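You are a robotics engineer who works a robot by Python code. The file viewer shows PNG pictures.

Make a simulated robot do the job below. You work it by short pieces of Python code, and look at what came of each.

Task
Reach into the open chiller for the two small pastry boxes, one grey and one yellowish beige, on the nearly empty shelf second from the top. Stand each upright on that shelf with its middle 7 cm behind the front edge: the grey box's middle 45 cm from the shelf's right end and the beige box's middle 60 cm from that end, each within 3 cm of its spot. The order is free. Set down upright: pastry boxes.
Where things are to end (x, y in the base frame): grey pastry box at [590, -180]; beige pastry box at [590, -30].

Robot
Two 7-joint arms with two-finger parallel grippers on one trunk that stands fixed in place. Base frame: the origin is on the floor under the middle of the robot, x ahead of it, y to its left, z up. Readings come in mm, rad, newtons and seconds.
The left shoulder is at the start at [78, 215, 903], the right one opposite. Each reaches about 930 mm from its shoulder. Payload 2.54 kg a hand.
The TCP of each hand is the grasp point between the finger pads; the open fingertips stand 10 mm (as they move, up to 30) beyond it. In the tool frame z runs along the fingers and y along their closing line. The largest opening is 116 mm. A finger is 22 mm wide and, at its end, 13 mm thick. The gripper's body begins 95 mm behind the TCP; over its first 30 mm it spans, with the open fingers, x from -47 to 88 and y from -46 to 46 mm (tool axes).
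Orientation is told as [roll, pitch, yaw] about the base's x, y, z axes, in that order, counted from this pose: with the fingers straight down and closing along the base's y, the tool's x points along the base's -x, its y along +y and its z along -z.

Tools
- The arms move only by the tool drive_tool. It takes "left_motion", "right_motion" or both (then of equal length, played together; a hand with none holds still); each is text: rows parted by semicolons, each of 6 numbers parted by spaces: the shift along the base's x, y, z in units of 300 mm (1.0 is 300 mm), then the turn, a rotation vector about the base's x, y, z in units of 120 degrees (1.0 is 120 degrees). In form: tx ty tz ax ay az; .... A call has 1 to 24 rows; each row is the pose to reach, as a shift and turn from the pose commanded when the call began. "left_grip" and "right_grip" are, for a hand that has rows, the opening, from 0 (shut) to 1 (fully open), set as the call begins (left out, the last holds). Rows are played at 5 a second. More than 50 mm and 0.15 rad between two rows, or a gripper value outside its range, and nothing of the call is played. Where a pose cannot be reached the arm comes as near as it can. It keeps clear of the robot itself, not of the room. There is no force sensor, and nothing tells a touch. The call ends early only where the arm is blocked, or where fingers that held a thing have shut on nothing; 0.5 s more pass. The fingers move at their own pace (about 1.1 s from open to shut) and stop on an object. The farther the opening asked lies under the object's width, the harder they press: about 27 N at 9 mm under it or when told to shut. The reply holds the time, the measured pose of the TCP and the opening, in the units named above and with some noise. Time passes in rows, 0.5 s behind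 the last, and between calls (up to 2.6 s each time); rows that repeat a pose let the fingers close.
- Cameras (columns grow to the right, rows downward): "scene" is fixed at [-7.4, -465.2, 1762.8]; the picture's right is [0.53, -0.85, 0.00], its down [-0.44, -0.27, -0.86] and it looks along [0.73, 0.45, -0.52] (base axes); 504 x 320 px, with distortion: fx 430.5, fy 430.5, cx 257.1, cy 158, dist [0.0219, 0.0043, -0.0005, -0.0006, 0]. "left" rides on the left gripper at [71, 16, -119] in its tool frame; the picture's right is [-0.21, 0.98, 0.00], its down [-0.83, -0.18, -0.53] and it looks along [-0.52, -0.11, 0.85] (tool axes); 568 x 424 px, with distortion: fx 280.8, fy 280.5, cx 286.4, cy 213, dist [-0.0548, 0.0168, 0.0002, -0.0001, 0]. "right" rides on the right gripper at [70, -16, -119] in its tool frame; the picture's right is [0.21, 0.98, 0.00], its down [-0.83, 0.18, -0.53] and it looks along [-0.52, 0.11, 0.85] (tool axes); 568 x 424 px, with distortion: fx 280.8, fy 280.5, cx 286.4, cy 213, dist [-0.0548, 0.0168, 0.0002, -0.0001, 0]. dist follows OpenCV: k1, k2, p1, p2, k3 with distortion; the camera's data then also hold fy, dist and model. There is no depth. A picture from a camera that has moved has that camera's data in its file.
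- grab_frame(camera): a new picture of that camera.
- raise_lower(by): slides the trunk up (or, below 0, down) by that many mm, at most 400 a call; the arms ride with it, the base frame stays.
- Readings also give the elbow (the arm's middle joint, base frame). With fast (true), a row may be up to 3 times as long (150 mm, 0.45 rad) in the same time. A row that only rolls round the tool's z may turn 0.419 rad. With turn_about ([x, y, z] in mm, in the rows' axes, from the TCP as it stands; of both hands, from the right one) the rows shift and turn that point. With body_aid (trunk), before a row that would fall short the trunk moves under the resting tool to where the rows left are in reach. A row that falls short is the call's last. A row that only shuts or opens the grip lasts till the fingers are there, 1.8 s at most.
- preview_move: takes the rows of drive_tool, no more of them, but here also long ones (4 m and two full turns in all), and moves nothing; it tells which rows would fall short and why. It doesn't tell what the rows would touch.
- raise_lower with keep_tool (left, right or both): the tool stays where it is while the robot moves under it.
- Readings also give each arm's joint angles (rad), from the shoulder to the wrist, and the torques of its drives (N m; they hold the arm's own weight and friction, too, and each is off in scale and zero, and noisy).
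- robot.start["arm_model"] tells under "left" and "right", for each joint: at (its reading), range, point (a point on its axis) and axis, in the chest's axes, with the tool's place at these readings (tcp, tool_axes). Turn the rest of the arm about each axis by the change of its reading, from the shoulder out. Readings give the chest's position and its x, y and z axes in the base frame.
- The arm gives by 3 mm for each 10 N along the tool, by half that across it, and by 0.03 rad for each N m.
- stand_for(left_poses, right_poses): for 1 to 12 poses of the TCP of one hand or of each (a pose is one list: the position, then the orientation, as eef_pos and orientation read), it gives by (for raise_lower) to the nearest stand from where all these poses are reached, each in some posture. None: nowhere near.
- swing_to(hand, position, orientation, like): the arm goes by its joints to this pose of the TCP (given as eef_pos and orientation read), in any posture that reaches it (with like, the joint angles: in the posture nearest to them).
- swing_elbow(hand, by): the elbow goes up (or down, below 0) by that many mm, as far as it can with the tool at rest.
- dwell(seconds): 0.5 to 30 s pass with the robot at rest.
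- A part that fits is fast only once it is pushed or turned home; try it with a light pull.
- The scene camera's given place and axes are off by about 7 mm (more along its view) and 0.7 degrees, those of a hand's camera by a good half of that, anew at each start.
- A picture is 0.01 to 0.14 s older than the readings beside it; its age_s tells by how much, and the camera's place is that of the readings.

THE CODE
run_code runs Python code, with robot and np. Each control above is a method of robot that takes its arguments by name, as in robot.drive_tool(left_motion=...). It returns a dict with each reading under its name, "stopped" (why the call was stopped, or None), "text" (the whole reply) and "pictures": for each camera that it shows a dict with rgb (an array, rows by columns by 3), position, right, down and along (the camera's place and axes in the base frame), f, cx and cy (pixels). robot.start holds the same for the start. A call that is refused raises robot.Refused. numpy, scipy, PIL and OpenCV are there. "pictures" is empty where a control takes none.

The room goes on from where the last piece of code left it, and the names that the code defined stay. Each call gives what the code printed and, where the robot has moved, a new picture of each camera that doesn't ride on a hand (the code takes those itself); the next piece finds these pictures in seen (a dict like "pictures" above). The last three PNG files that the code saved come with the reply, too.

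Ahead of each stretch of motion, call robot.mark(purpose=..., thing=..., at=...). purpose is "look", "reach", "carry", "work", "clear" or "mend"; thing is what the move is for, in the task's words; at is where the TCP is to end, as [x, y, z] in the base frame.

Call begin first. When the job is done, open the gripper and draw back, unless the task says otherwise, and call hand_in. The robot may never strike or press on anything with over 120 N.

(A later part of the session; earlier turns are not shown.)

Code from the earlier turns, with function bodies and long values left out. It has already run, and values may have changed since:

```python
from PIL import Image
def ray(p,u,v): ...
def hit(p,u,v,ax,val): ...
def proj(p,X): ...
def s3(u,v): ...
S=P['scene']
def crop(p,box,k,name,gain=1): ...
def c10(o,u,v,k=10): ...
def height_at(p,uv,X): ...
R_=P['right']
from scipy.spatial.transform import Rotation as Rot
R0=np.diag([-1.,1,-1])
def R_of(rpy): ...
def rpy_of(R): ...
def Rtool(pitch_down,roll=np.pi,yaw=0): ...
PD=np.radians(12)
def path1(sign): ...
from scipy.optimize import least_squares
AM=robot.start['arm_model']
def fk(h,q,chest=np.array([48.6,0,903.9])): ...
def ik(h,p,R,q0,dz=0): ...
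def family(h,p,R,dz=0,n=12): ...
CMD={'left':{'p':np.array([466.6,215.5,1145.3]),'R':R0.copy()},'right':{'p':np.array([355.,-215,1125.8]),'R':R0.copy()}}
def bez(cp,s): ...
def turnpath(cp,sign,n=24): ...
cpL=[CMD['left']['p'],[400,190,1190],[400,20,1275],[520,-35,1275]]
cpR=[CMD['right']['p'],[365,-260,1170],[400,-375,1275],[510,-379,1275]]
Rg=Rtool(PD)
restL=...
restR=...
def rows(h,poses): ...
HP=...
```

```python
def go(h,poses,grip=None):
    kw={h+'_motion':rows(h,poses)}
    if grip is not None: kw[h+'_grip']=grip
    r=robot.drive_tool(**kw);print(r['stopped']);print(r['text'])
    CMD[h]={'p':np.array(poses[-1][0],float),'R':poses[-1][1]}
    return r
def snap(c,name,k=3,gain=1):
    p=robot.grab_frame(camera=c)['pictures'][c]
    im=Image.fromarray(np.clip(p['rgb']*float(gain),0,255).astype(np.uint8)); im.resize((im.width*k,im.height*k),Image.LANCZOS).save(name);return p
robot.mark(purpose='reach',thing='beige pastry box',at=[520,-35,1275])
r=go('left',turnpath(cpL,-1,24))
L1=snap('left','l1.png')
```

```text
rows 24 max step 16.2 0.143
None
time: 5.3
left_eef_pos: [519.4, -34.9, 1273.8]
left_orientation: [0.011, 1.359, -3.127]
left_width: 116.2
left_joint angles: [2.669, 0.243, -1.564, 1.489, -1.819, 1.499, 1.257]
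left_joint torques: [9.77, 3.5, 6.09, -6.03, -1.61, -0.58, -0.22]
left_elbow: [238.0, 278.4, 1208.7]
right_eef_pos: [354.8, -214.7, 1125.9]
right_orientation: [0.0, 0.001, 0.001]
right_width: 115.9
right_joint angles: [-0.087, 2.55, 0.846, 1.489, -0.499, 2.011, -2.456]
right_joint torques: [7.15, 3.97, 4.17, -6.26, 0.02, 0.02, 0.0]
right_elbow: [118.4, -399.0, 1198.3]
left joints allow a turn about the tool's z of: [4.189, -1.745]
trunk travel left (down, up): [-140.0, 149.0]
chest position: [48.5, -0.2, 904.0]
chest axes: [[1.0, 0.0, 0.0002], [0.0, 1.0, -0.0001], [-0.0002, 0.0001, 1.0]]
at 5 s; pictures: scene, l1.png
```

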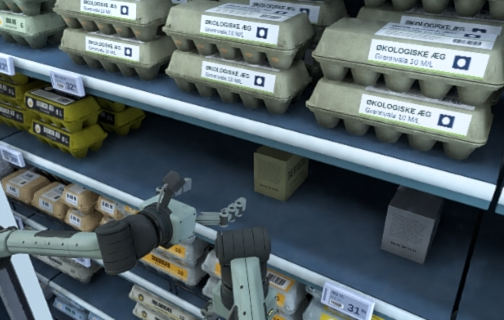

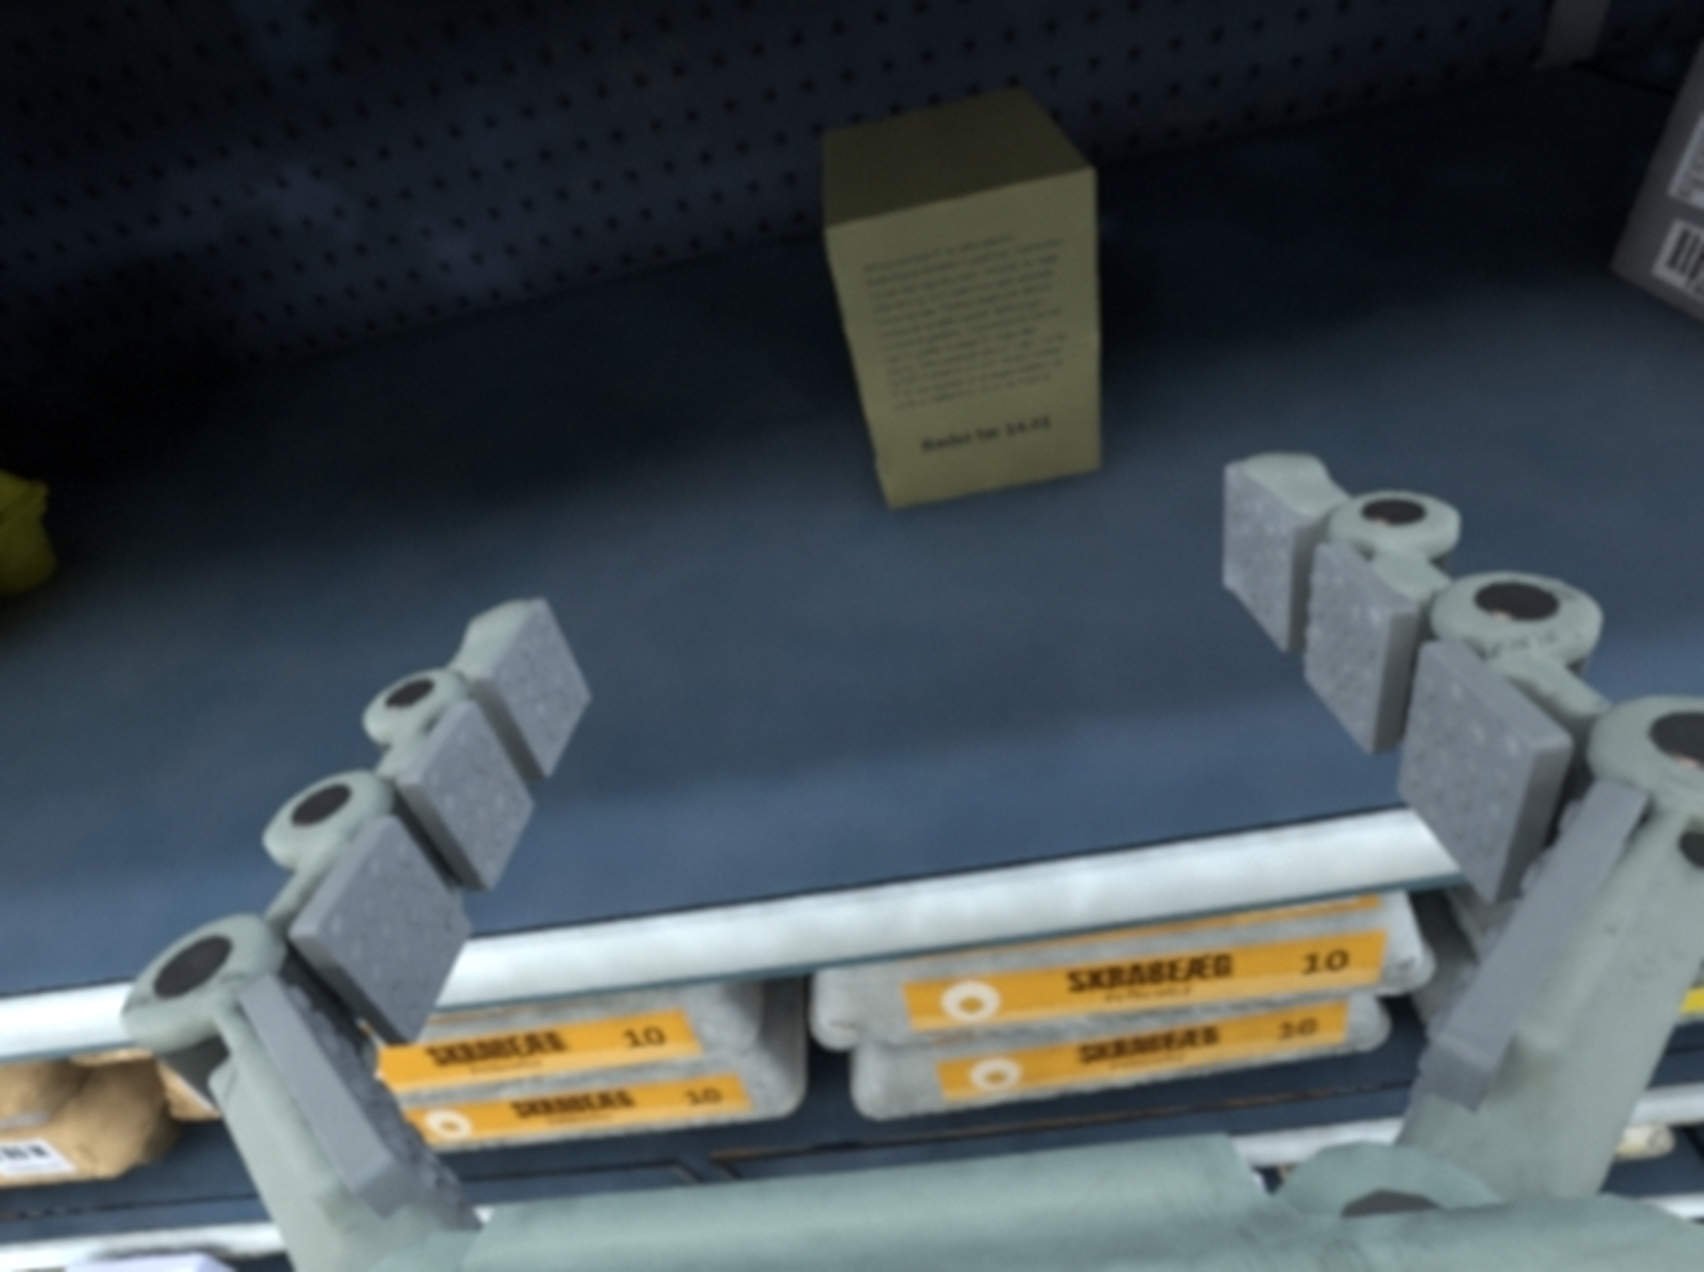

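```python
def tri(*rs):
    A=sum(np.eye(3)-np.outer(d,d) for o,d in rs);b=sum((np.eye(3)-np.outer(d,d))@o for o,d in rs)
    X=np.linalg.solve(A,b);return X,np.array([np.linalg.norm(np.cross(X-o,d)) for o,d in rs])
o=(235,125)
for n,a,b in [('bl',(193,660),(889,508)),('br',(500,768),(1101,467)),('tl',(190,270),(824,229)),('tr',(513,365),(1094,165))]:
    print(n,tri(ray(S,*c10(o,*a)),ray(L1,*s3(*b))))
for z in (1172,1178,1182):
    bl,br=hit(L1,*s3(889,508),2,z),hit(L1,*s3(1101,467),2,z)
    tl,tr=height_at(L1,s3(824,229),bl),height_at(L1,s3(1094,165),br)
    print(z,bl,br,tl,tr,hit(L1,*s3(824,132),2,tl[2]),hit(L1,*s3(1022,87),2,tr[2]),'grey back',hit(L1,*s3(1612,268),2,z))
    print('  edge',[hit(L1,*s3(*uv),2,z) for uv in [(60,993),(900,881),(1380,813)]])
print(L1['position'])
crop(seen['scene'],(120,150,280,280),7,'a.png',1.5)
```

```text
bl (array([ 675.1,  -33.9, 1185.4]), array([0.6, 0.6]))
br (array([ 678. , -112.5, 1183.4]), array([0.9, 0.9]))
tl (array([ 677.4,  -32.8, 1286.7]), array([1.6, 1.6]))
tr (array([ 678.7, -111.9, 1287.2]), array([1.7, 1.7]))
1172 [ 692.8  -32.8 1172. ] [ 692.6 -116.3 1172. ] [ 692.8  -32.7 1280.5] [ 692.6 -116.1 1281.2] [ 812.7  -33.9 1280.5] [ 805.  -115.1 1281.2] grey back [ 766.1 -355.3 1172. ]
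  edge [array([ 530.7,  236.7, 1172. ]), array([ 530.2,  -24.8, 1172. ]), array([ 528.6, -144.6, 1172. ])]
1178 [ 684.4  -33.4 1178. ] [ 684.2 -114.2 1178. ] [ 684.3  -33.2 1283.2] [ 684.2 -114.1 1283.9] [ 800.6  -34.4 1283.2] [ 793.1 -113.1 1283.9] grey back [ 755.5 -345.9 1178. ]
  edge [array([ 527.3,  227.8, 1178. ]), array([ 526.8,  -25.6, 1178. ]), array([ 525.2, -141.7, 1178. ])]
1182 [ 678.7  -33.8 1182. ] [ 678.5 -112.9 1182. ] [ 678.7  -33.6 1285. ] [ 678.6 -112.7 1285.6] [ 792.5  -34.7 1285. ] [ 785.2 -111.8 1285.6] grey back [ 748.3 -339.7 1182. ]
  edge [array([ 525. ,  221.9, 1182. ]), array([ 524.5,  -26.1, 1182. ]), array([ 523. , -139.8, 1182. ])]
[ 418.7  -50.8 1367.2]
at 5 s; pictures: a.png
```

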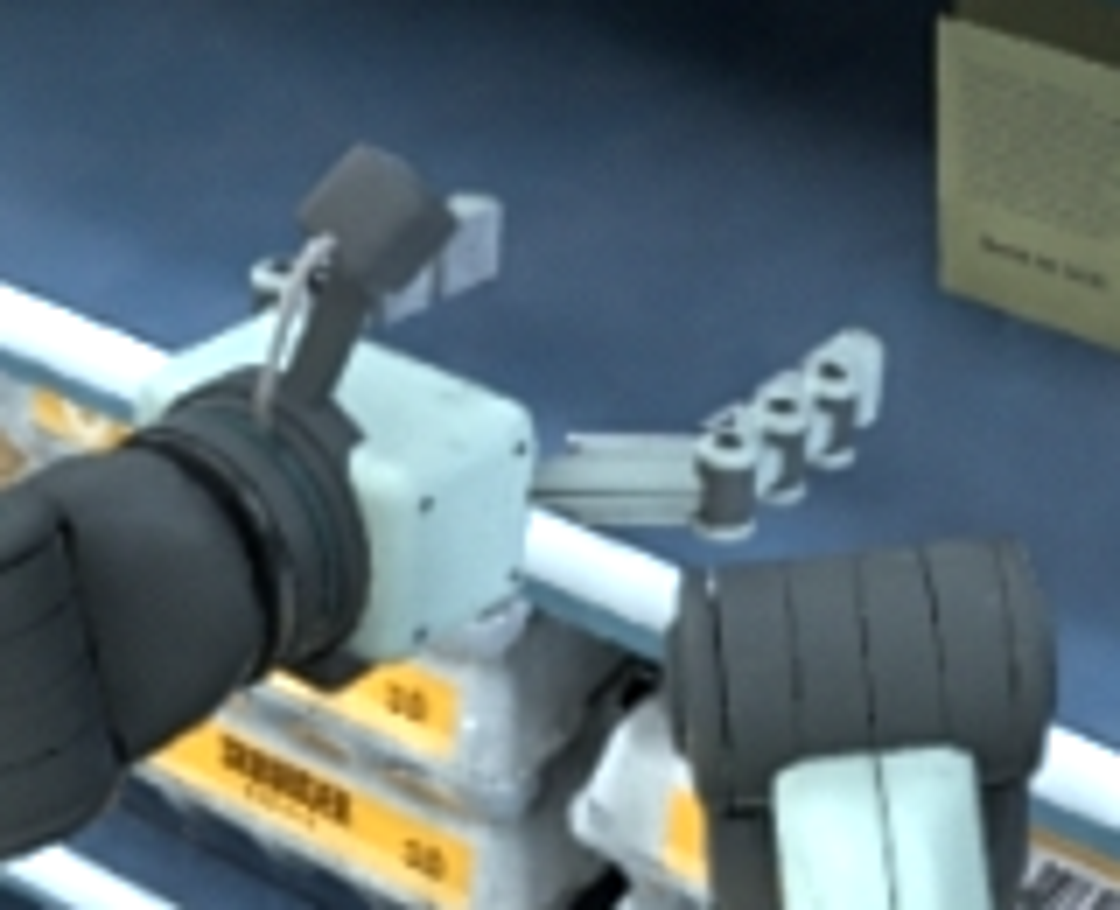

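```python
def sm(s): s=np.clip(s,0,1);return s*s*(3-2*s)
def approach(h,goal,n,frac):
    p0=CMD[h]['p'];goal=np.array(goal,float);ps=[]
    for s in np.linspace(0,1,n+1)[1:]:
        u=0.5*s+0.5*sm(s);w=1-(1-min(u/frac,1))**2;wz=1-(1-u)**2
        ps.append((p0+(goal-p0)*np.array([u,w,wz]),Rg))
    return ps
robot.mark(purpose='reach',thing='beige pastry box',at=[732,-73,1241])
r=go('left',approach('left',[732,-73,1241],9,0.6))
L2=snap('left','l2.png',2,1.3)
```

```text
rows 9 max step 29.9 0.000
None
time: 7.5
left_eef_pos: [733.0, -73.9, 1240.6]
left_orientation: [-0.005, 1.353, 3.138]
left_width: 116.2
left_joint angles: [2.368, -0.047, -1.696, 0.855, -1.958, 1.152, 1.023]
left_joint torques: [16.82, 5.32, 5.79, -4.6, -1.44, -0.9, -0.15]
left_elbow: [323.8, 178.0, 1152.8]
right_eef_pos: [355.1, -214.8, 1125.7]
right_orientation: [0.0, 0.001, 0.001]
right_width: 115.9
right_joint angles: [-0.087, 2.55, 0.846, 1.489, -0.501, 2.009, -2.456]
right_joint torques: [6.85, 4.23, 4.23, -6.53, 0.06, 0.04, -0.02]
right_elbow: [118.4, -399.0, 1198.3]
left joints allow a turn about the tool's z of: [4.014, -2.094]
trunk travel left (down, up): [-140.0, 149.0]
chest position: [48.7, -0.3, 904.0]
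chest axes: [[1.0, 0.0, -0.0002], [0.0, 1.0, 0.0001], [0.0002, -0.0001, 1.0]]
at 7 s; pictures: scene, l2.png
```

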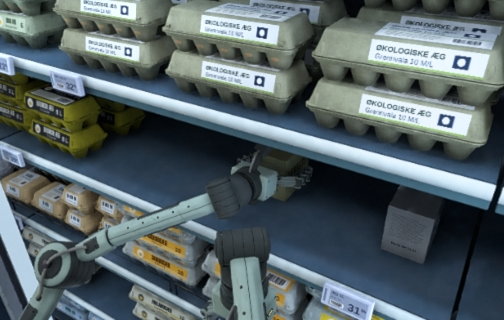

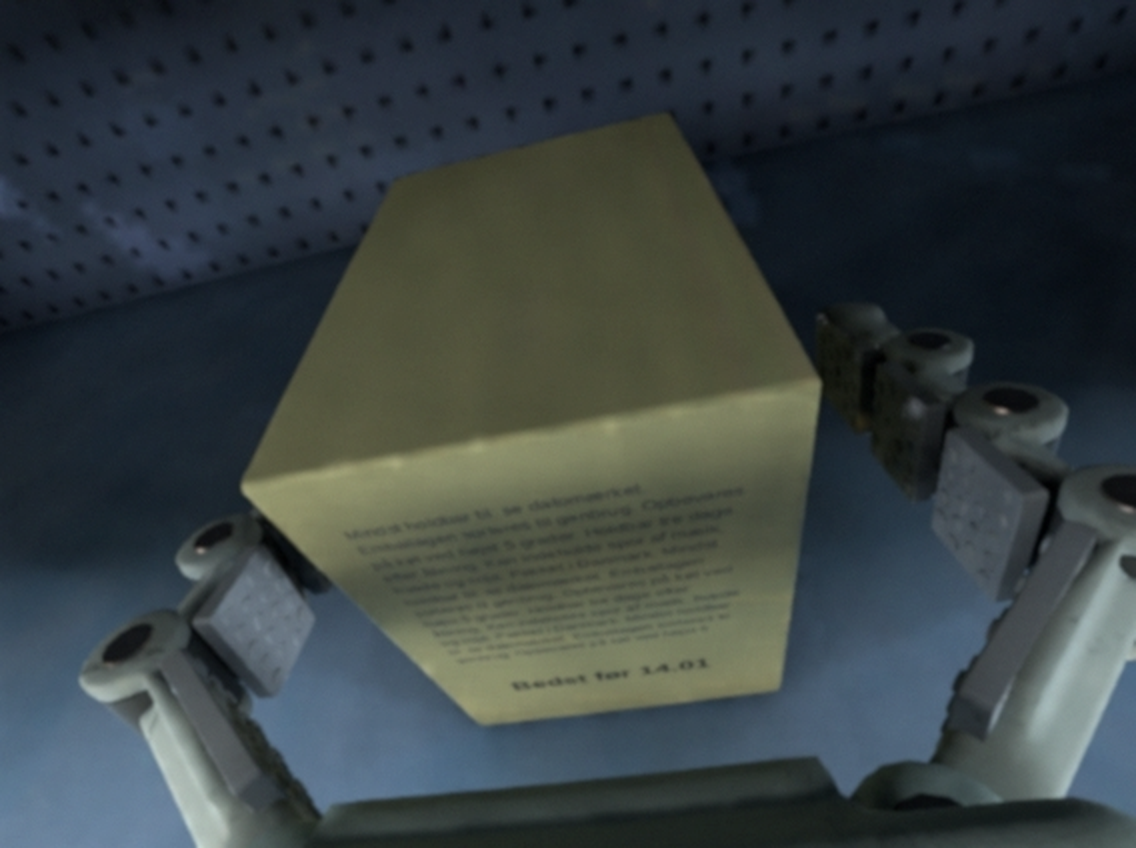

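```python
def s2(u,v): return (u+.5)/2-.5,(v+.5)/2-.5
for n,a,b in [('bl',(481,726),(889,508)),('br',(780,688),(1101,467)),('tl',(241,487),(824,229)),('tr',(821,381),(1094,165)),('tbl',(393,182),(824,132)),('tbr',(668,111),(1022,87))]:
    print(n,tri(ray(L2,*s2(*a)),ray(L1,*s3(*b))))
r=go('left',[(CMD['left']['p'],Rg)],grip=0.59)
L3=snap('left','l3.png',2,1.3)
```

```text
bl (array([ 683.3,  -32.5, 1179.4]), array([1.1, 1.1]))
br (array([ 684.1, -113.3, 1178.1]), array([0.9, 0.9]))
tl (array([ 683.7,  -32.5, 1284.6]), array([1.4, 1.4]))
tr (array([ 686.8, -114. , 1282.9]), array([0.7, 0.7]))
tbl (array([ 791.9,  -34.5, 1286.2]), array([1.1, 1.1]))
tbr (array([ 830.5, -118.1, 1276. ]), array([1.3, 1.3]))
rows 1 max step 0.0 0.000
None
time: 8.4
left_eef_pos: [732.2, -72.4, 1241.6]
left_orientation: [0.003, 1.362, -3.138]
left_width: 79.1
left_joint angles: [2.37, -0.042, -1.7, 0.867, -1.965, 1.15, 1.033]
left_joint torques: [16.54, 4.23, 5.8, -4.34, -1.32, -0.91, -0.03]
left_elbow: [324.9, 180.5, 1149.4]
right_eef_pos: [354.9, -214.7, 1125.9]
right_orientation: [0.0, 0.001, 0.001]
right_width: 115.9
right_joint angles: [-0.087, 2.548, 0.846, 1.489, -0.499, 2.009, -2.456]
right_joint torques: [7.37, 4.43, 4.01, -6.2, -0.01, 0.01, -0.02]
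right_elbow: [118.4, -399.0, 1198.3]
left joints allow a turn about the tool's z of: [4.014, -2.094]
trunk travel left (down, up): [-140.0, 149.0]
chest position: [48.5, -0.1, 904.1]
chest axes: [[1.0, 0.0, 0.0001], [0.0, 1.0, -0.0001], [-0.0001, 0.0001, 1.0]]
at 8 s; pictures: scene, l3.png
```

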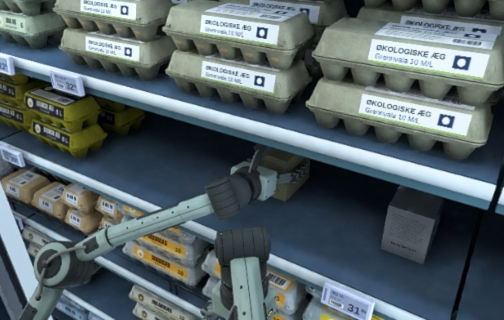

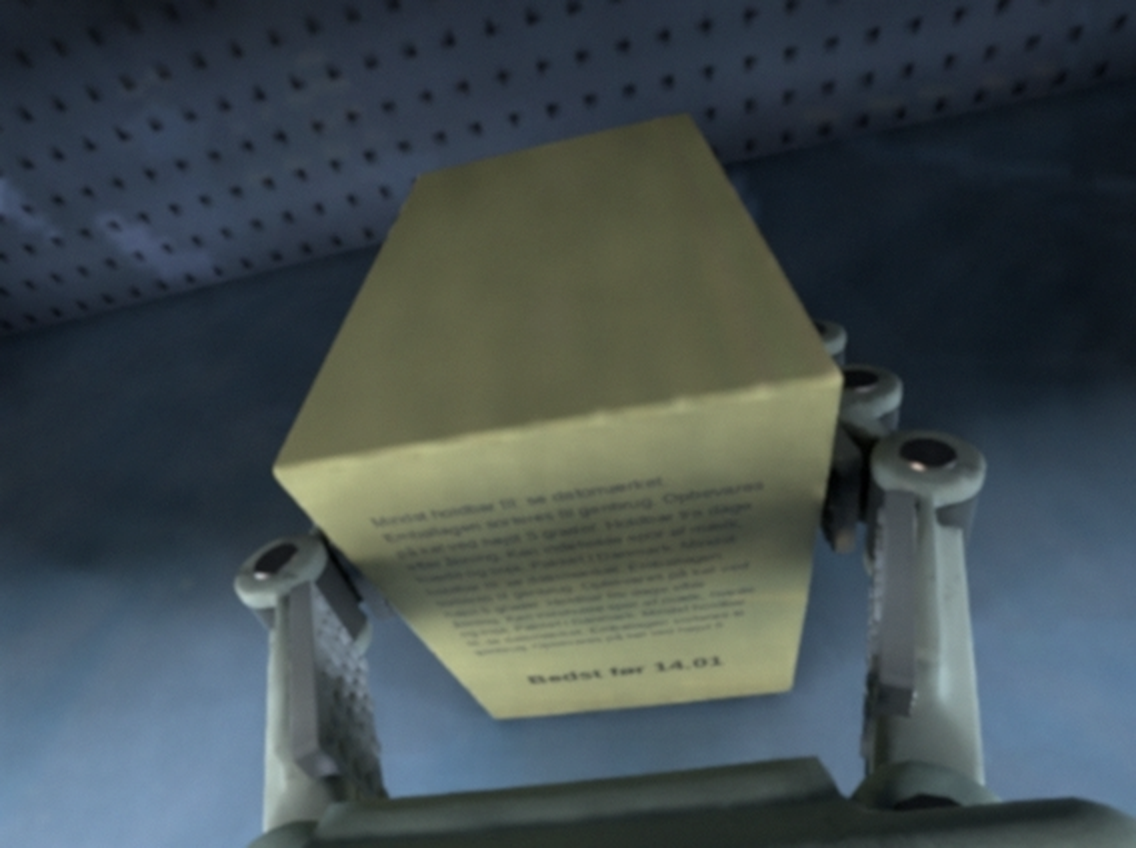

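```python
def carry(h,goal,n,lift=18):
    p0=CMD[h]['p'];goal=np.array(goal,float);ps=[(p0+[0,0,lift*.5],Rg)]
    for s in np.linspace(0,1,n+1)[1:]:
        p=p0+(goal-p0)*sm(s);p[2]+=lift if s<1 else lift*.65
        ps.append((p,Rg))
    return ps+[(goal+[0,0,4],Rg),(goal,Rg)]
robot.mark(purpose='carry',thing='beige pastry box',at=[584,-30,1240.5])
r=go('left',carry('left',[584,-30,1240.5],8))
L4=snap('left','l4.png',2,1.1)
for p,a,b in ((L3,(496,719),(792,688)),):
    print(hit(p,*s2(*a),2,1180),hit(p,*s2(*b),2,1180))
crop(seen['scene'],(140,140,300,270),7,'a.png',1.3)
```

```text
rows 11 max step 28.3 0.000
None
time: 11.0
left_eef_pos: [585.4, -29.9, 1241.4]
left_orientation: [0.003, 1.362, -3.138]
left_width: 79.1
left_joint angles: [2.569, 0.255, -1.635, 1.489, -1.915, 1.393, 1.278]
left_joint torques: [12.03, 2.36, 6.92, -5.7, -1.13, -0.2, -0.25]
left_elbow: [263.1, 282.6, 1190.7]
right_eef_pos: [355.1, -214.7, 1125.8]
right_orientation: [0.0, 0.001, 0.001]
right_width: 115.9
right_joint angles: [-0.087, 2.548, 0.846, 1.492, -0.501, 2.009, -2.454]
right_joint torques: [7.5, 3.9, 4.09, -6.03, -0.01, -0.05, 0.03]
right_elbow: [118.4, -399.0, 1198.3]
left joints allow a turn about the tool's z of: [4.189, -2.269]
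trunk travel left (down, up): [-140.0, 149.0]
chest position: [49.0, 0.2, 903.0]
chest axes: [[1.0, 0.0, -0.0001], [0.0, 1.0, 0.0], [0.0001, 0.0, 1.0]]
[ 684.3  -35.7 1180. ] [ 682.8 -114.7 1180. ]
at 11 s; pictures: scene, l4.png, a.png
```

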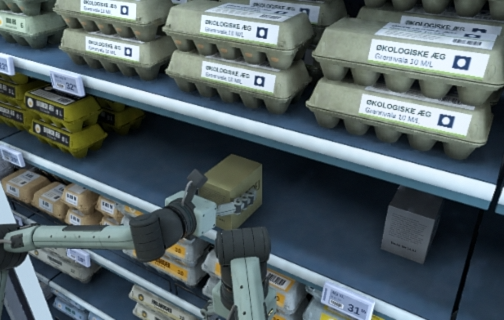

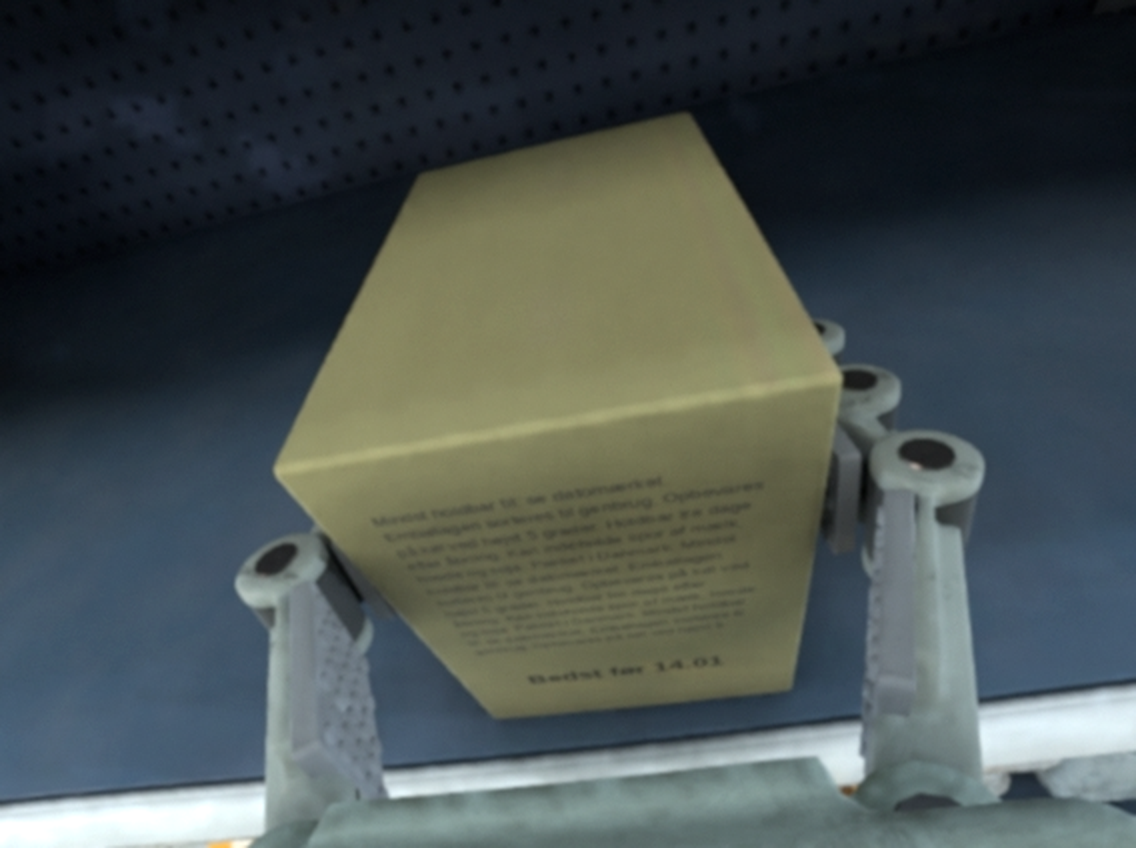

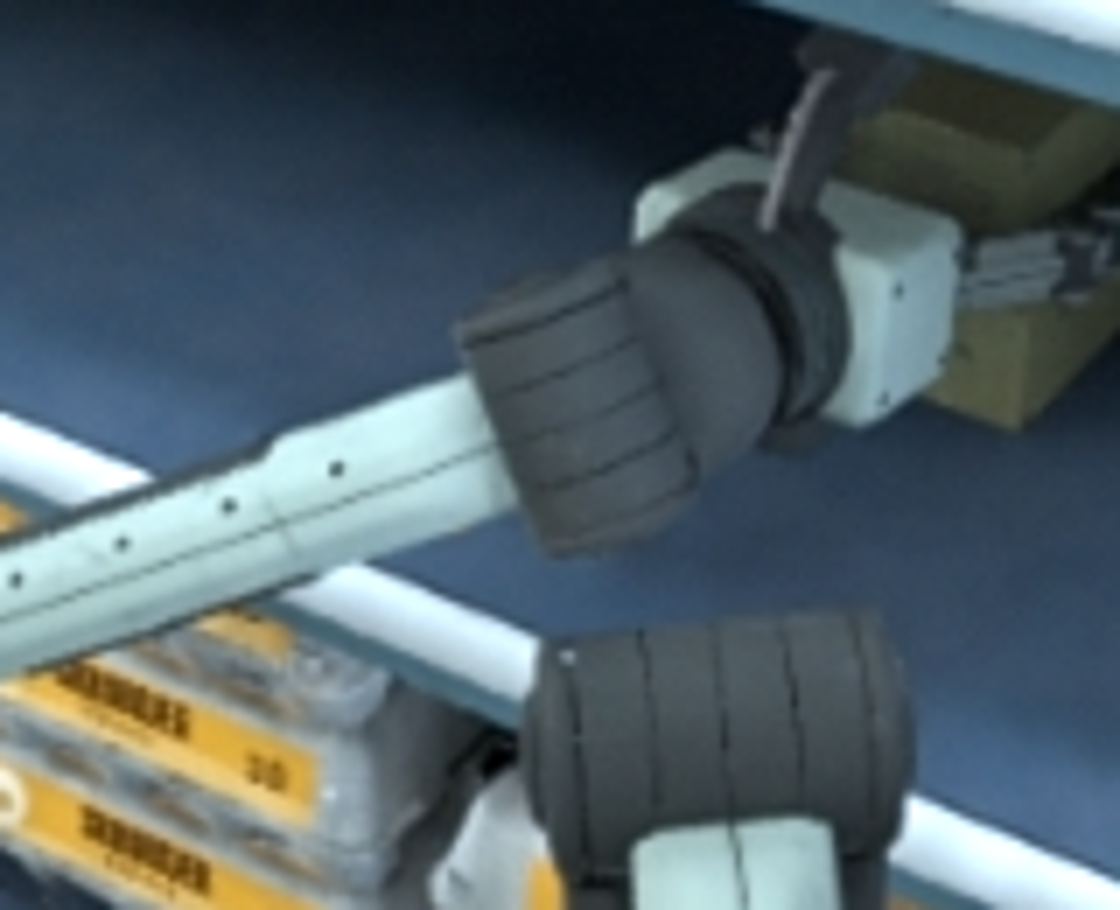

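```python
robot.mark(purpose='clear',thing='beige pastry box',at=[440,60,1265])
p0=CMD['left']['p']
ps=[(p0,Rg)]*4+[(np.array(p,float),Rg) for p in ([572,-30,1242],[545,-30,1246],[512,-30,1251],[482,-25,1256],[458,-4,1260],[445,30,1263],[440,60,1265])]
r=go('left',ps,grip=1.0)
L5=snap('left','l5.png',2,1.1)
S5=robot.grab_frame(camera='scene')['pictures']['scene'];crop(S5,(180,140,280,240),10,'a.png',1.3)
```

```text
rows 11 max step 36.5 0.000
None
time: 14.3
left_eef_pos: [439.5, 59.3, 1265.8]
left_orientation: [0.0, 1.362, 3.14]
left_width: 115.9
left_joint angles: [2.705, 0.534, -1.419, 1.805, -1.754, 1.646, 1.25]
left_joint torques: [7.14, -0.87, 5.06, -6.53, -1.57, -0.38, -0.13]
left_elbow: [208.2, 376.5, 1185.3]
right_eef_pos: [355.0, -214.9, 1125.8]
right_orientation: [0.0, 0.001, 0.001]
right_width: 115.9
right_joint angles: [-0.087, 2.55, 0.846, 1.487, -0.499, 2.011, -2.456]
right_joint torques: [7.36, 5.01, 4.27, -6.21, -0.03, 0.03, -0.01]
right_elbow: [118.9, -397.2, 1200.3]
left joints allow a turn about the tool's z of: [4.189, -1.745]
trunk travel left (down, up): [-140.0, 149.0]
chest position: [48.0, -0.2, 902.9]
chest axes: [[1.0, 0.0, 0.0], [0.0, 1.0, 0.0002], [0.0, -0.0002, 1.0]]
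at 14 s; pictures: scene, l5.png, a.png
```

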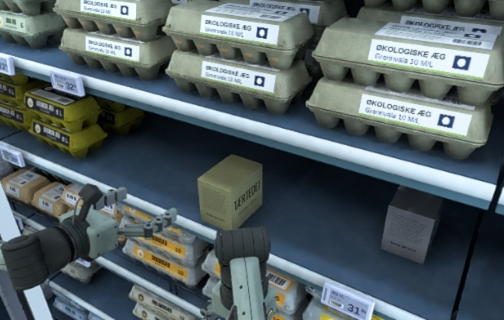

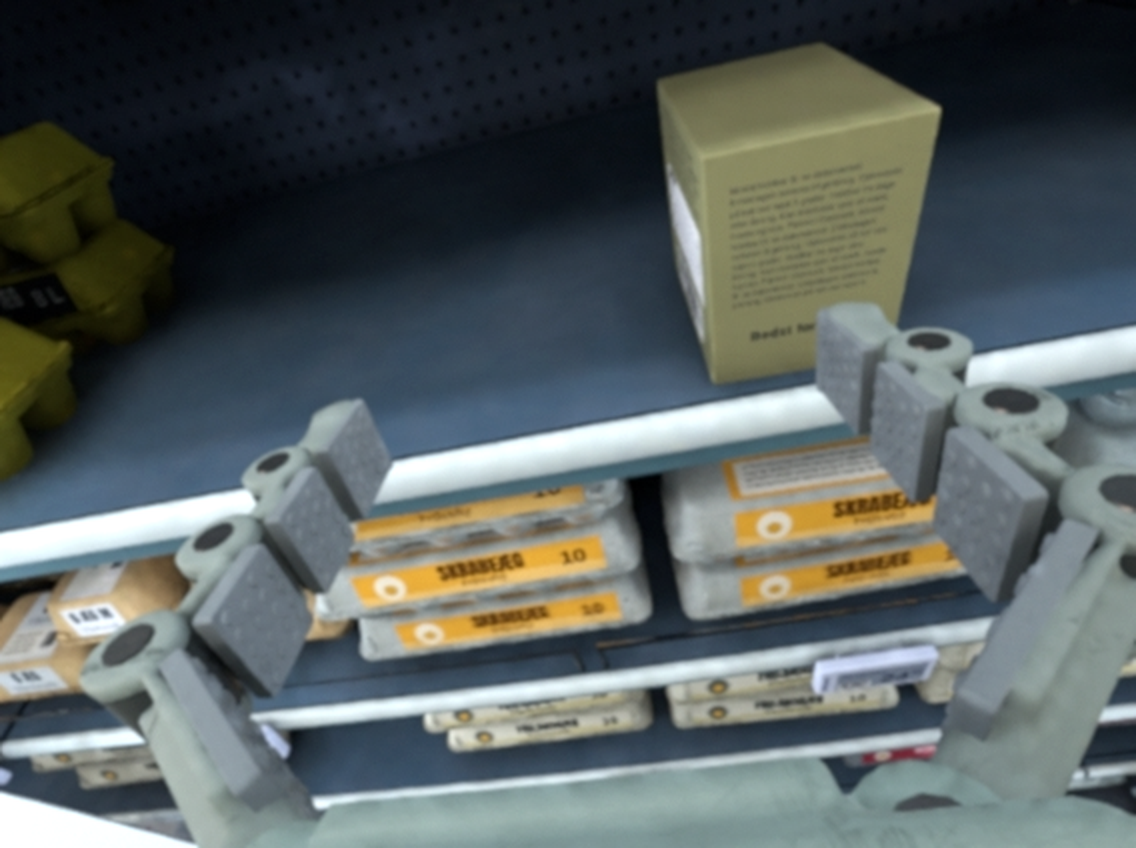

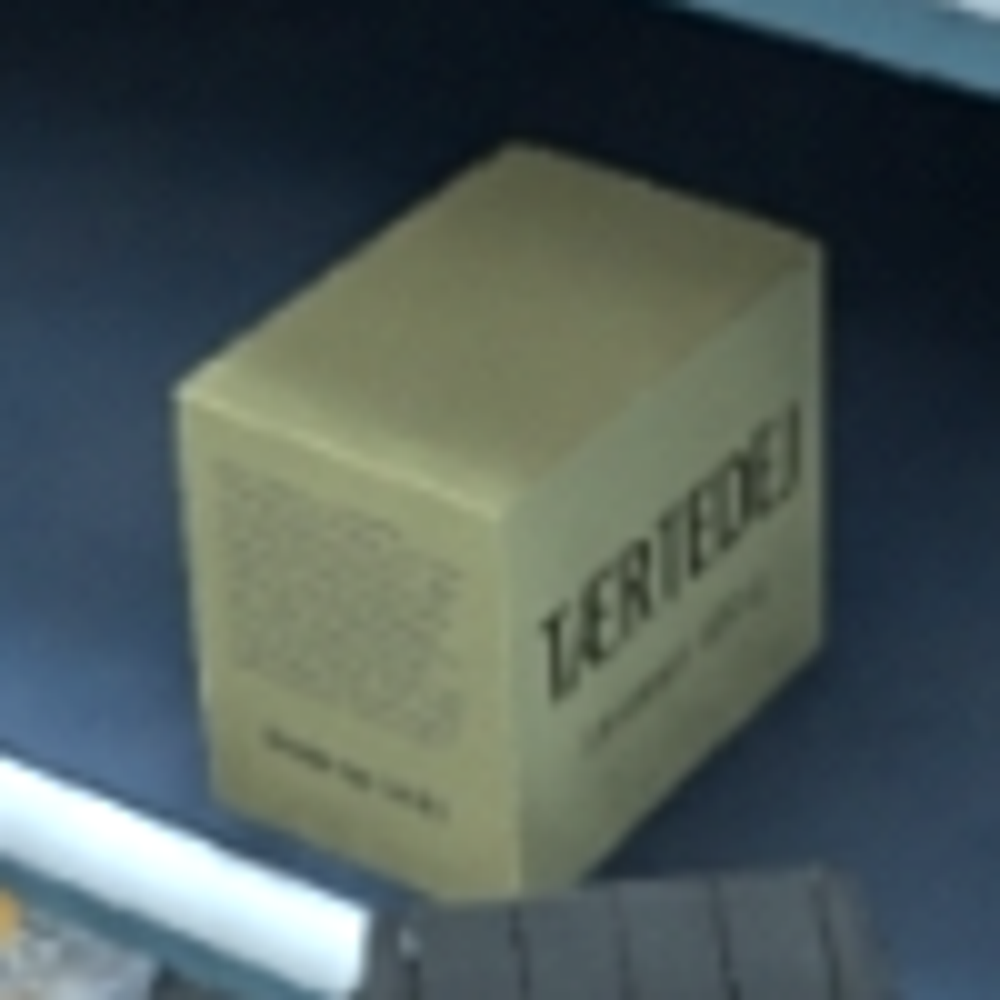

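```python
o=(180,140);T=[]
for a,b in [((175,393),(704,159)),((503,512),(942,107)),((825,240),(822,42)),((517,140),(657,82))]:
    X,e=tri(ray(S5,*c10(o,*a)),ray(L5,*s2(*b)));T.append(X);print(X,e)
print('beige middle',np.mean(T,0))
cpR=[CMD['right']['p'],[365,-260,1170],[400,-377,1272],[520,-381,1272]]
print(robot.preview_move(right_motion=rows('right',turnpath(cpR,1,24)))['text'])
for p,R in turnpath(cpR,1,12):
    W=HP@R.T+p;print(p,'maxx',W[W[:,0].argmax()],'miny',W[W[:,1].argmin()])
print('right door',[hit(R_,*s3(*uv),1,y) for uv in [(510,5),(510,125),(5,140),(5,280)] for y in (-600,)])
```

```text
[ 530.8    7.4 1285.3] [1.1 1.1]
[ 531.5  -70.8 1285.3] [1.2 1.2]
[ 645.6  -73.6 1285.3] [2.2 2.2]
[ 647.6    5.7 1284. ] [2.1 2.1]
beige middle [ 588.9  -32.8 1285. ]
rows 24 max step 14.6 0.143
every row is in reach
[ 358.1 -227.6 1138. ] maxx [ 404.2 -195.4 1238.8] miny [ 343.1 -318.5 1191.6]
[ 362.4 -242.6 1152. ] maxx [ 414.3 -185.2 1151.6] miny [ 318.8 -328.1 1198.4]
[ 368.1 -259.4 1167.3] maxx [ 432.1 -216.9 1177.2] miny [ 299.8 -333.6 1201.4]
[ 375.6 -277.1 1183.3] maxx [ 445.9 -252.6 1204.3] miny [ 319.2 -340.9 1261.6]
[ 384.9 -295.4 1199.6] maxx [ 455.7 -290.4 1230.5] miny [ 306.6 -352.7 1262.4]
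[ 396.2 -313.4 1215.5] maxx [ 462.1 -328.4 1253.3] miny [ 300.7 -360.4 1260.4]
[ 409.9 -330.5 1230.4] maxx [ 472.  -335.5 1276.5] miny [ 364.8 -387.8 1320. ]
[ 426.1 -346.2 1243.9] maxx [ 480.2 -370.7 1293.6] miny [ 361.3 -409.9 1315.3]
[ 445.  -359.7 1255.4] maxx [ 488.5 -402.1 1303.4] miny [ 425.8 -433.9 1329.3]
[ 466.8 -370.4 1264.2] maxx [ 499.  -427.9 1304.9] miny [ 430.5 -455.9 1316.5]
[ 491.7 -377.8 1270. ] maxx [ 513.9 -446.3 1298.3] miny [ 442.4 -468.6 1295.8]
[ 520. -381. 1272.] maxx [ 534.9 -306.  1284.2] miny [ 463.1 -471.  1268.8]
right door [array([ 257.9, -600. ,  197.5]), array([ 367. , -600. ,  193.5]), array([ 368. , -600. ,  822.1]), array([ 423.9, -600. ,  842.6])]
at 14 s; pictures: scene
```

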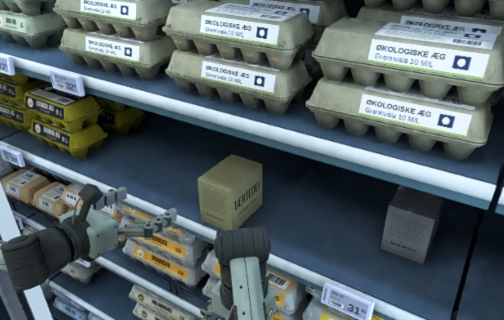

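```python
robot.mark(purpose='reach',thing='grey pastry box',at=[520,-381,1272])
r=go('right',turnpath(cpR,1,24))
R1=snap('right','r1.png',3,1.3)
```

```text
rows 24 max step 14.6 0.143
None
time: 19.5
left_eef_pos: [439.8, 59.3, 1265.7]
left_orientation: [0.002, 1.362, -3.14]
left_width: 115.9
left_joint angles: [2.707, 0.531, -1.421, 1.803, -1.752, 1.649, 1.251]
left_joint torques: [6.84, -0.85, 5.32, -6.3, -1.65, -0.5, -0.18]
left_elbow: [209.2, 374.0, 1187.4]
right_eef_pos: [520.3, -380.3, 1271.4]
right_orientation: [0.006, 1.357, -3.134]
right_width: 115.9
right_joint angles: [0.349, 2.353, 0.309, 1.649, -1.089, 0.77, 0.394]
right_joint torques: [5.46, 8.55, 5.97, -6.23, -0.53, -1.56, -0.07]
right_elbow: [12.6, -460.8, 1145.9]
right joints allow a turn about the tool's z of: [2.793, -3.491]
trunk travel left (down, up): [-140.0, 149.0]
chest position: [48.0, -0.2, 902.8]
chest axes: [[1.0, 0.0, 0.0], [0.0, 1.0, 0.0001], [0.0, -0.0001, 1.0]]
at 20 s; pictures: scene, r1.png
```

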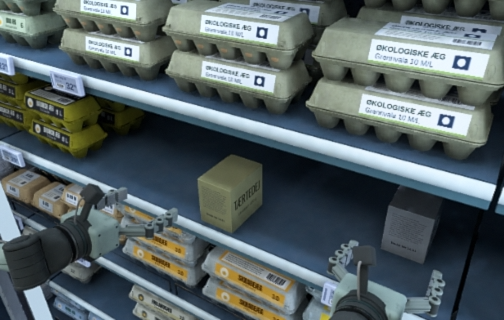

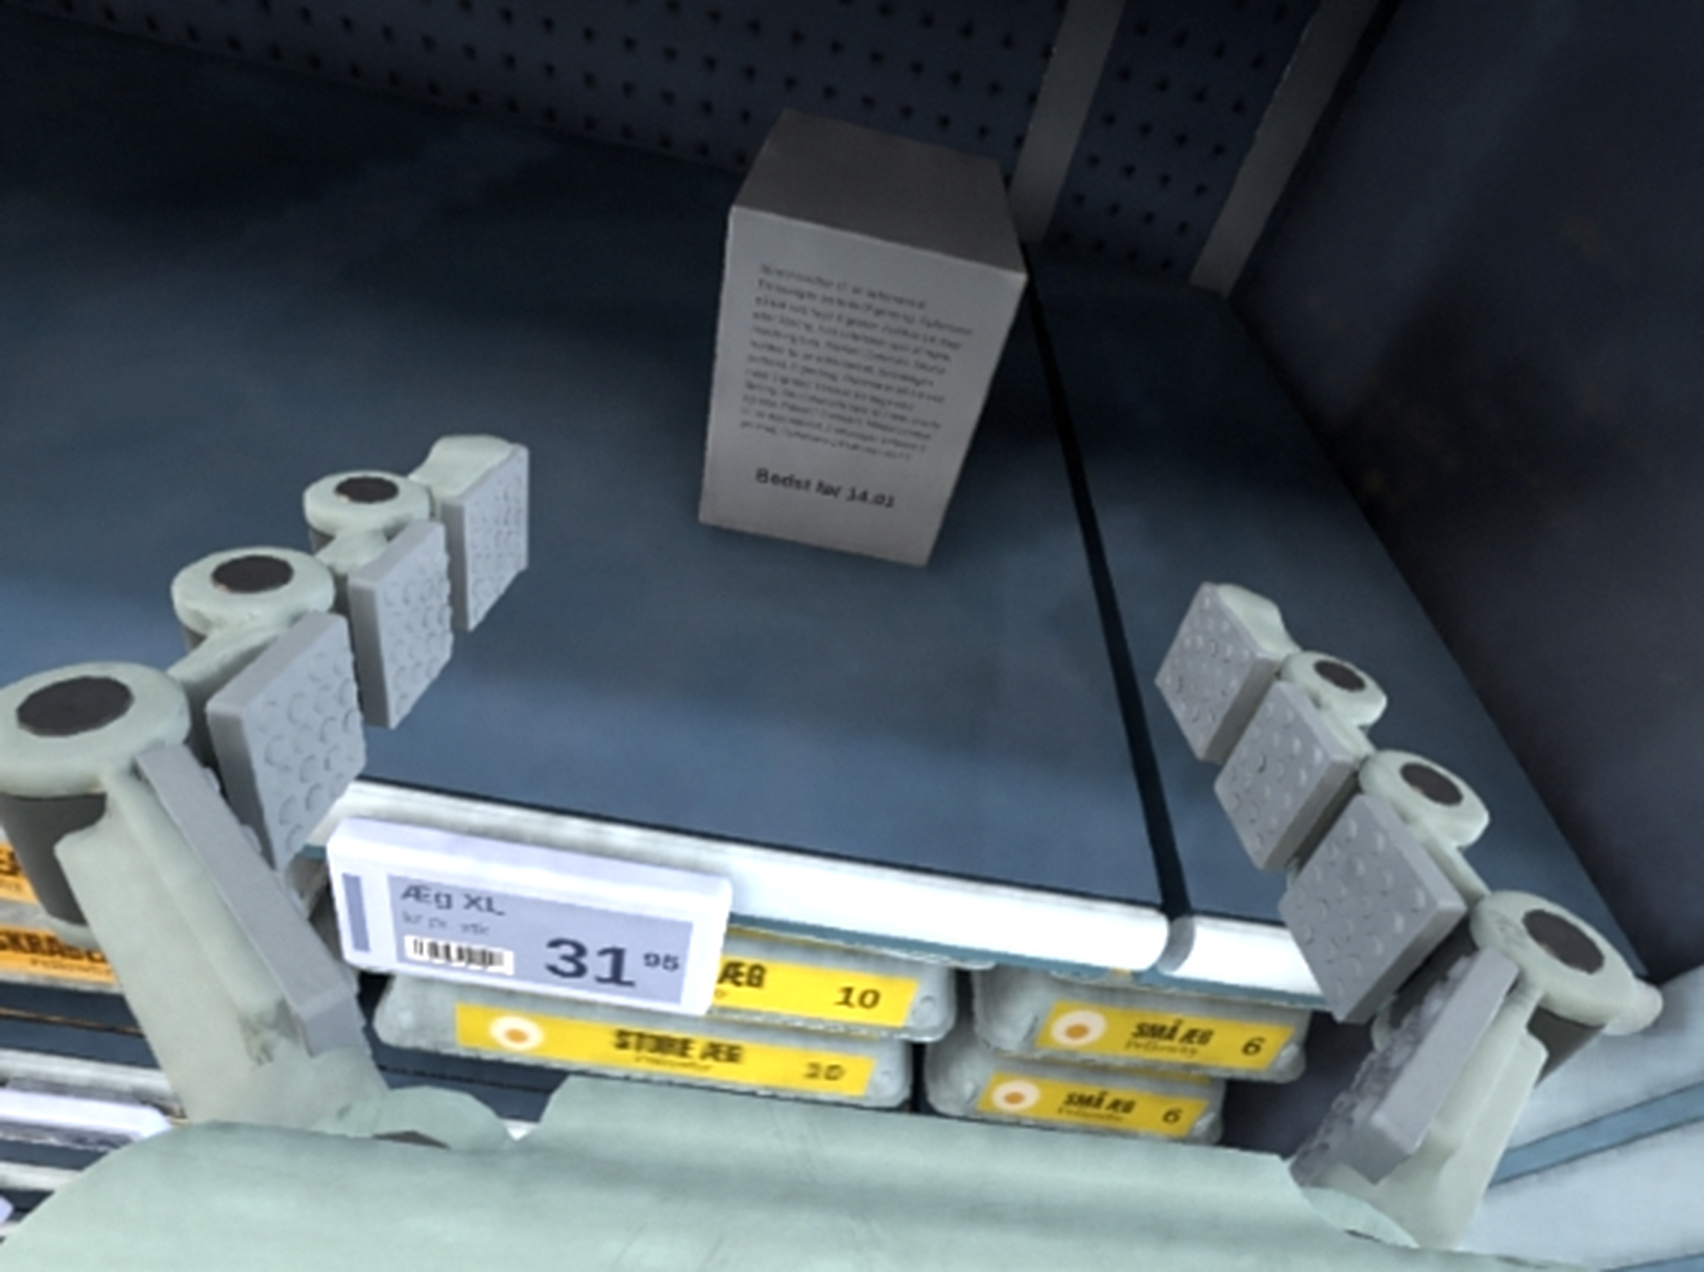

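```python
o=(365,170)
for n,a,b in [('bl',(155,787),(699,521)),('br',(585,943),(926,567)),('tl',(238,347),(731,205)),('tr',(700,492),(1027,275))]:
    print(n,tri(ray(S,*c10(o,*a)),ray(R1,*s3(*b))))
for z in (1180,1183):
    bl,br=hit(R1,*s3(699,521),2,z),hit(R1,*s3(926,567),2,z)
    tl,tr=height_at(R1,s3(731,205),bl),height_at(R1,s3(1027,275),br)
    print(z,bl,br,tl,tr,hit(R1,*s3(785,109),2,tl[2]),hit(R1,*s3(998,162),2,tr[2]))
    print(' edge',hit(R1,*s3(800,850),2,z),'end',hit(R1,*s3(1400,560),2,z),hit(R1,*s3(1630,950),2,z))
print(robot.preview_move(right_motion=rows('right',[([700,-381,1241],Rg),([700,-381,1259],Rg),([585,-180,1259],Rg),([585,-180,1240],Rg),([450,-180,1260],Rg)]))['text'])
```

```text
bl (array([ 633.6, -340.5, 1195.2]), array([2.2, 2.2]))
br (array([ 657.6, -418.9, 1175.6]), array([1.6, 1.6]))
tl (array([ 645.1, -338.2, 1289.1]), array([1.2, 1.2]))
tr (array([ 651.1, -417.7, 1286.7]), array([1.2, 1.2]))
1180 [ 655.2 -336.1 1180. ] [ 654.6 -417.6 1180. ] [ 655.2 -335.8 1286. ] [ 654.6 -417.4 1286.3] [ 768.3 -337.2 1286. ] [ 767.8 -417.9 1286.3]
 edge [ 532.7 -384.  1180. ] end [ 730. -645. 1180.] [ 540.4 -636.5 1180. ]
1183 [ 651.4 -336.5 1183. ] [ 650.8 -416.8 1183. ] [ 651.3 -336.3 1287.2] [ 650.8 -416.6 1287.6] [ 762.6 -337.7 1287.2] [ 762.1 -417.  1287.6]
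 edge [ 530.9 -383.7 1183. ] end [ 724.9 -640.4 1183. ] [ 538.4 -632.1 1183. ]
rows 5 max step 231.6 0.000
every row is in reach
at 20 s; pictures: scene
```

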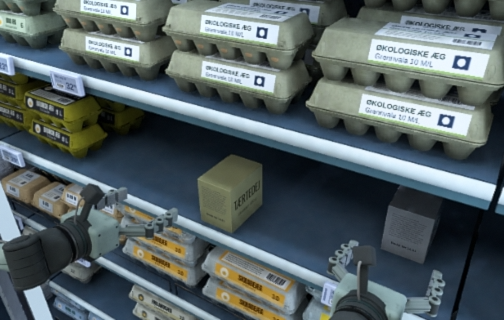

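```python
robot.mark(purpose='reach',thing='grey pastry box',at=[700,-378,1241])
r=go('right',approach('right',[700,-378,1241],8,0.6))
R2=snap('right','r2.png',2,1.3)
```

```text
rows 8 max step 28.3 0.000
None
time: 21.6
left_eef_pos: [439.6, 59.4, 1265.9]
left_orientation: [0.002, 1.364, -3.14]
left_width: 115.9
left_joint angles: [2.707, 0.531, -1.421, 1.805, -1.754, 1.649, 1.251]
left_joint torques: [6.6, -0.22, 5.32, -6.06, -1.67, -0.49, -0.15]
left_elbow: [209.2, 374.0, 1187.4]
right_eef_pos: [700.2, -377.2, 1240.2]
right_orientation: [0.0, 1.362, -3.139]
right_width: 115.9
right_joint angles: [-0.248, 2.421, 0.583, 1.299, -1.204, 0.597, 0.396]
right_joint torques: [12.78, 8.13, 6.83, -6.2, -0.41, -1.53, 0.01]
right_elbow: [163.6, -439.7, 1161.7]
right joints allow a turn about the tool's z of: [2.793, -3.316]
trunk travel left (down, up): [-140.0, 149.0]
chest position: [47.9, -0.1, 903.4]
chest axes: [[1.0, 0.0, 0.0002], [0.0, 1.0, 0.0], [-0.0002, 0.0, 1.0]]
at 22 s; pictures: scene, r2.png
```

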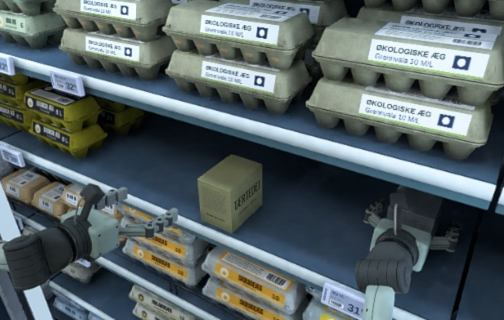

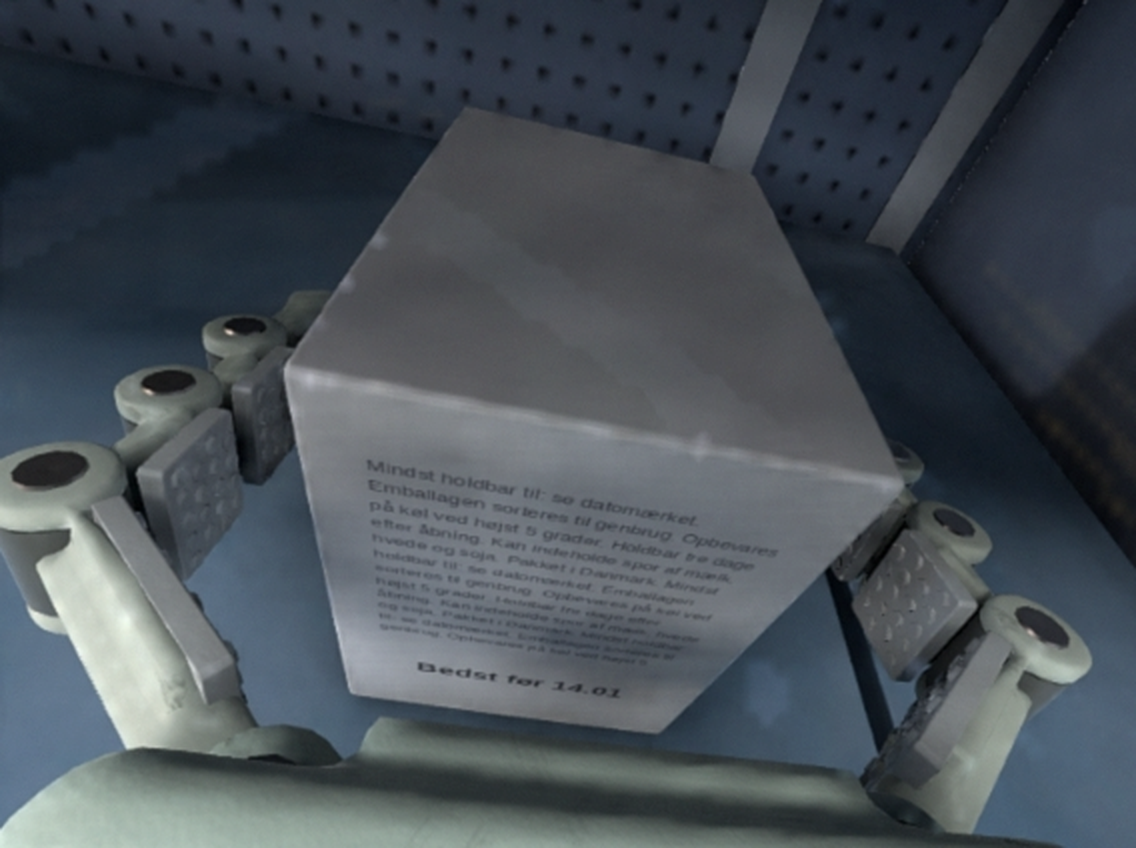

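```python
for n,a,b in [('bl',(350,693),(699,521)),('br',(660,735),(926,567)),('tl',(284,366),(731,205)),('tr',(905,484),(1027,275))]:
    print(n,tri(ray(R2,*s2(*a)),ray(R1,*s3(*b))))
r=go('right',[(CMD['right']['p'],Rg)],grip=0.59)
if 75<r['right_width']<84:
    robot.mark(purpose='carry',thing='grey pastry box',at=[585,-180,1240.3])
    r=go('right',carry('right',[585,-180,1240.3],10))
R4=snap('right','r4.png',2,1.1)
```

```text
bl (array([ 646.8, -336.1, 1186.7]), array([1.1, 1.1]))
br (array([ 647.3, -414.5, 1185.1]), array([1.6, 1.6]))
tl (array([ 643.7, -336.7, 1290.2]), array([0.7, 0.7]))
tr (array([ 649.2, -415.4, 1286.8]), array([1.6, 1.6]))
rows 1 max step 0.0 0.000
None
time: 22.5
left_eef_pos: [439.8, 59.5, 1265.7]
left_orientation: [0.002, 1.362, -3.139]
left_width: 115.9
left_joint angles: [2.705, 0.531, -1.421, 1.805, -1.754, 1.649, 1.253]
left_joint torques: [7.08, -1.05, 5.3, -6.24, -1.65, -0.5, -0.16]
left_elbow: [209.2, 374.0, 1187.4]
right_eef_pos: [700.5, -377.7, 1240.0]
right_orientation: [-0.002, 1.364, -3.14]
right_width: 78.9
right_joint angles: [-0.25, 2.419, 0.583, 1.299, -1.204, 0.595, 0.394]
right_joint torques: [12.23, 8.72, 6.9, -6.42, -0.38, -1.24, 0.03]
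right_elbow: [163.6, -439.7, 1161.7]
right joints allow a turn about the tool's z of: [2.793, -3.316]
trunk travel left (down, up): [-140.0, 149.0]
chest position: [48.0, -0.1, 903.4]
chest axes: [[1.0, 0.0, 0.0001], [0.0, 1.0, -0.0001], [-0.0001, 0.0001, 1.0]]
rows 13 max step 33.9 0.000
None
time: 25.4
left_eef_pos: [439.9, 59.6, 1265.7]
left_orientation: [0.004, 1.362, -3.139]
left_width: 115.9
left_joint angles: [2.705, 0.532, -1.421, 1.806, -1.754, 1.649, 1.253]
left_joint torques: [6.66, -0.67, 5.31, -6.32, -1.62, -0.48, -0.16]
left_elbow: [209.4, 374.0, 1190.0]
right_eef_pos: [586.0, -180.3, 1239.0]
right_orientation: [-0.002, 1.364, 3.142]
right_width: 78.9
right_joint angles: [-0.223, 2.445, 1.026, 1.738, -1.686, 1.026, 1.079]
right_joint torques: [10.11, 3.91, 6.6, -7.77, -1.71, -1.07, 0.06]
right_elbow: [148.6, -425.9, 1172.7]
right joints allow a turn about the tool's z of: [1.92, -4.014]
trunk travel left (down, up): [-140.0, 149.0]
chest position: [47.8, -0.2, 904.3]
chest axes: [[1.0, 0.0, -0.0001], [0.0, 1.0, -0.0001], [0.0001, 0.0001, 1.0]]
at 25 s; pictures: scene, r4.png
```

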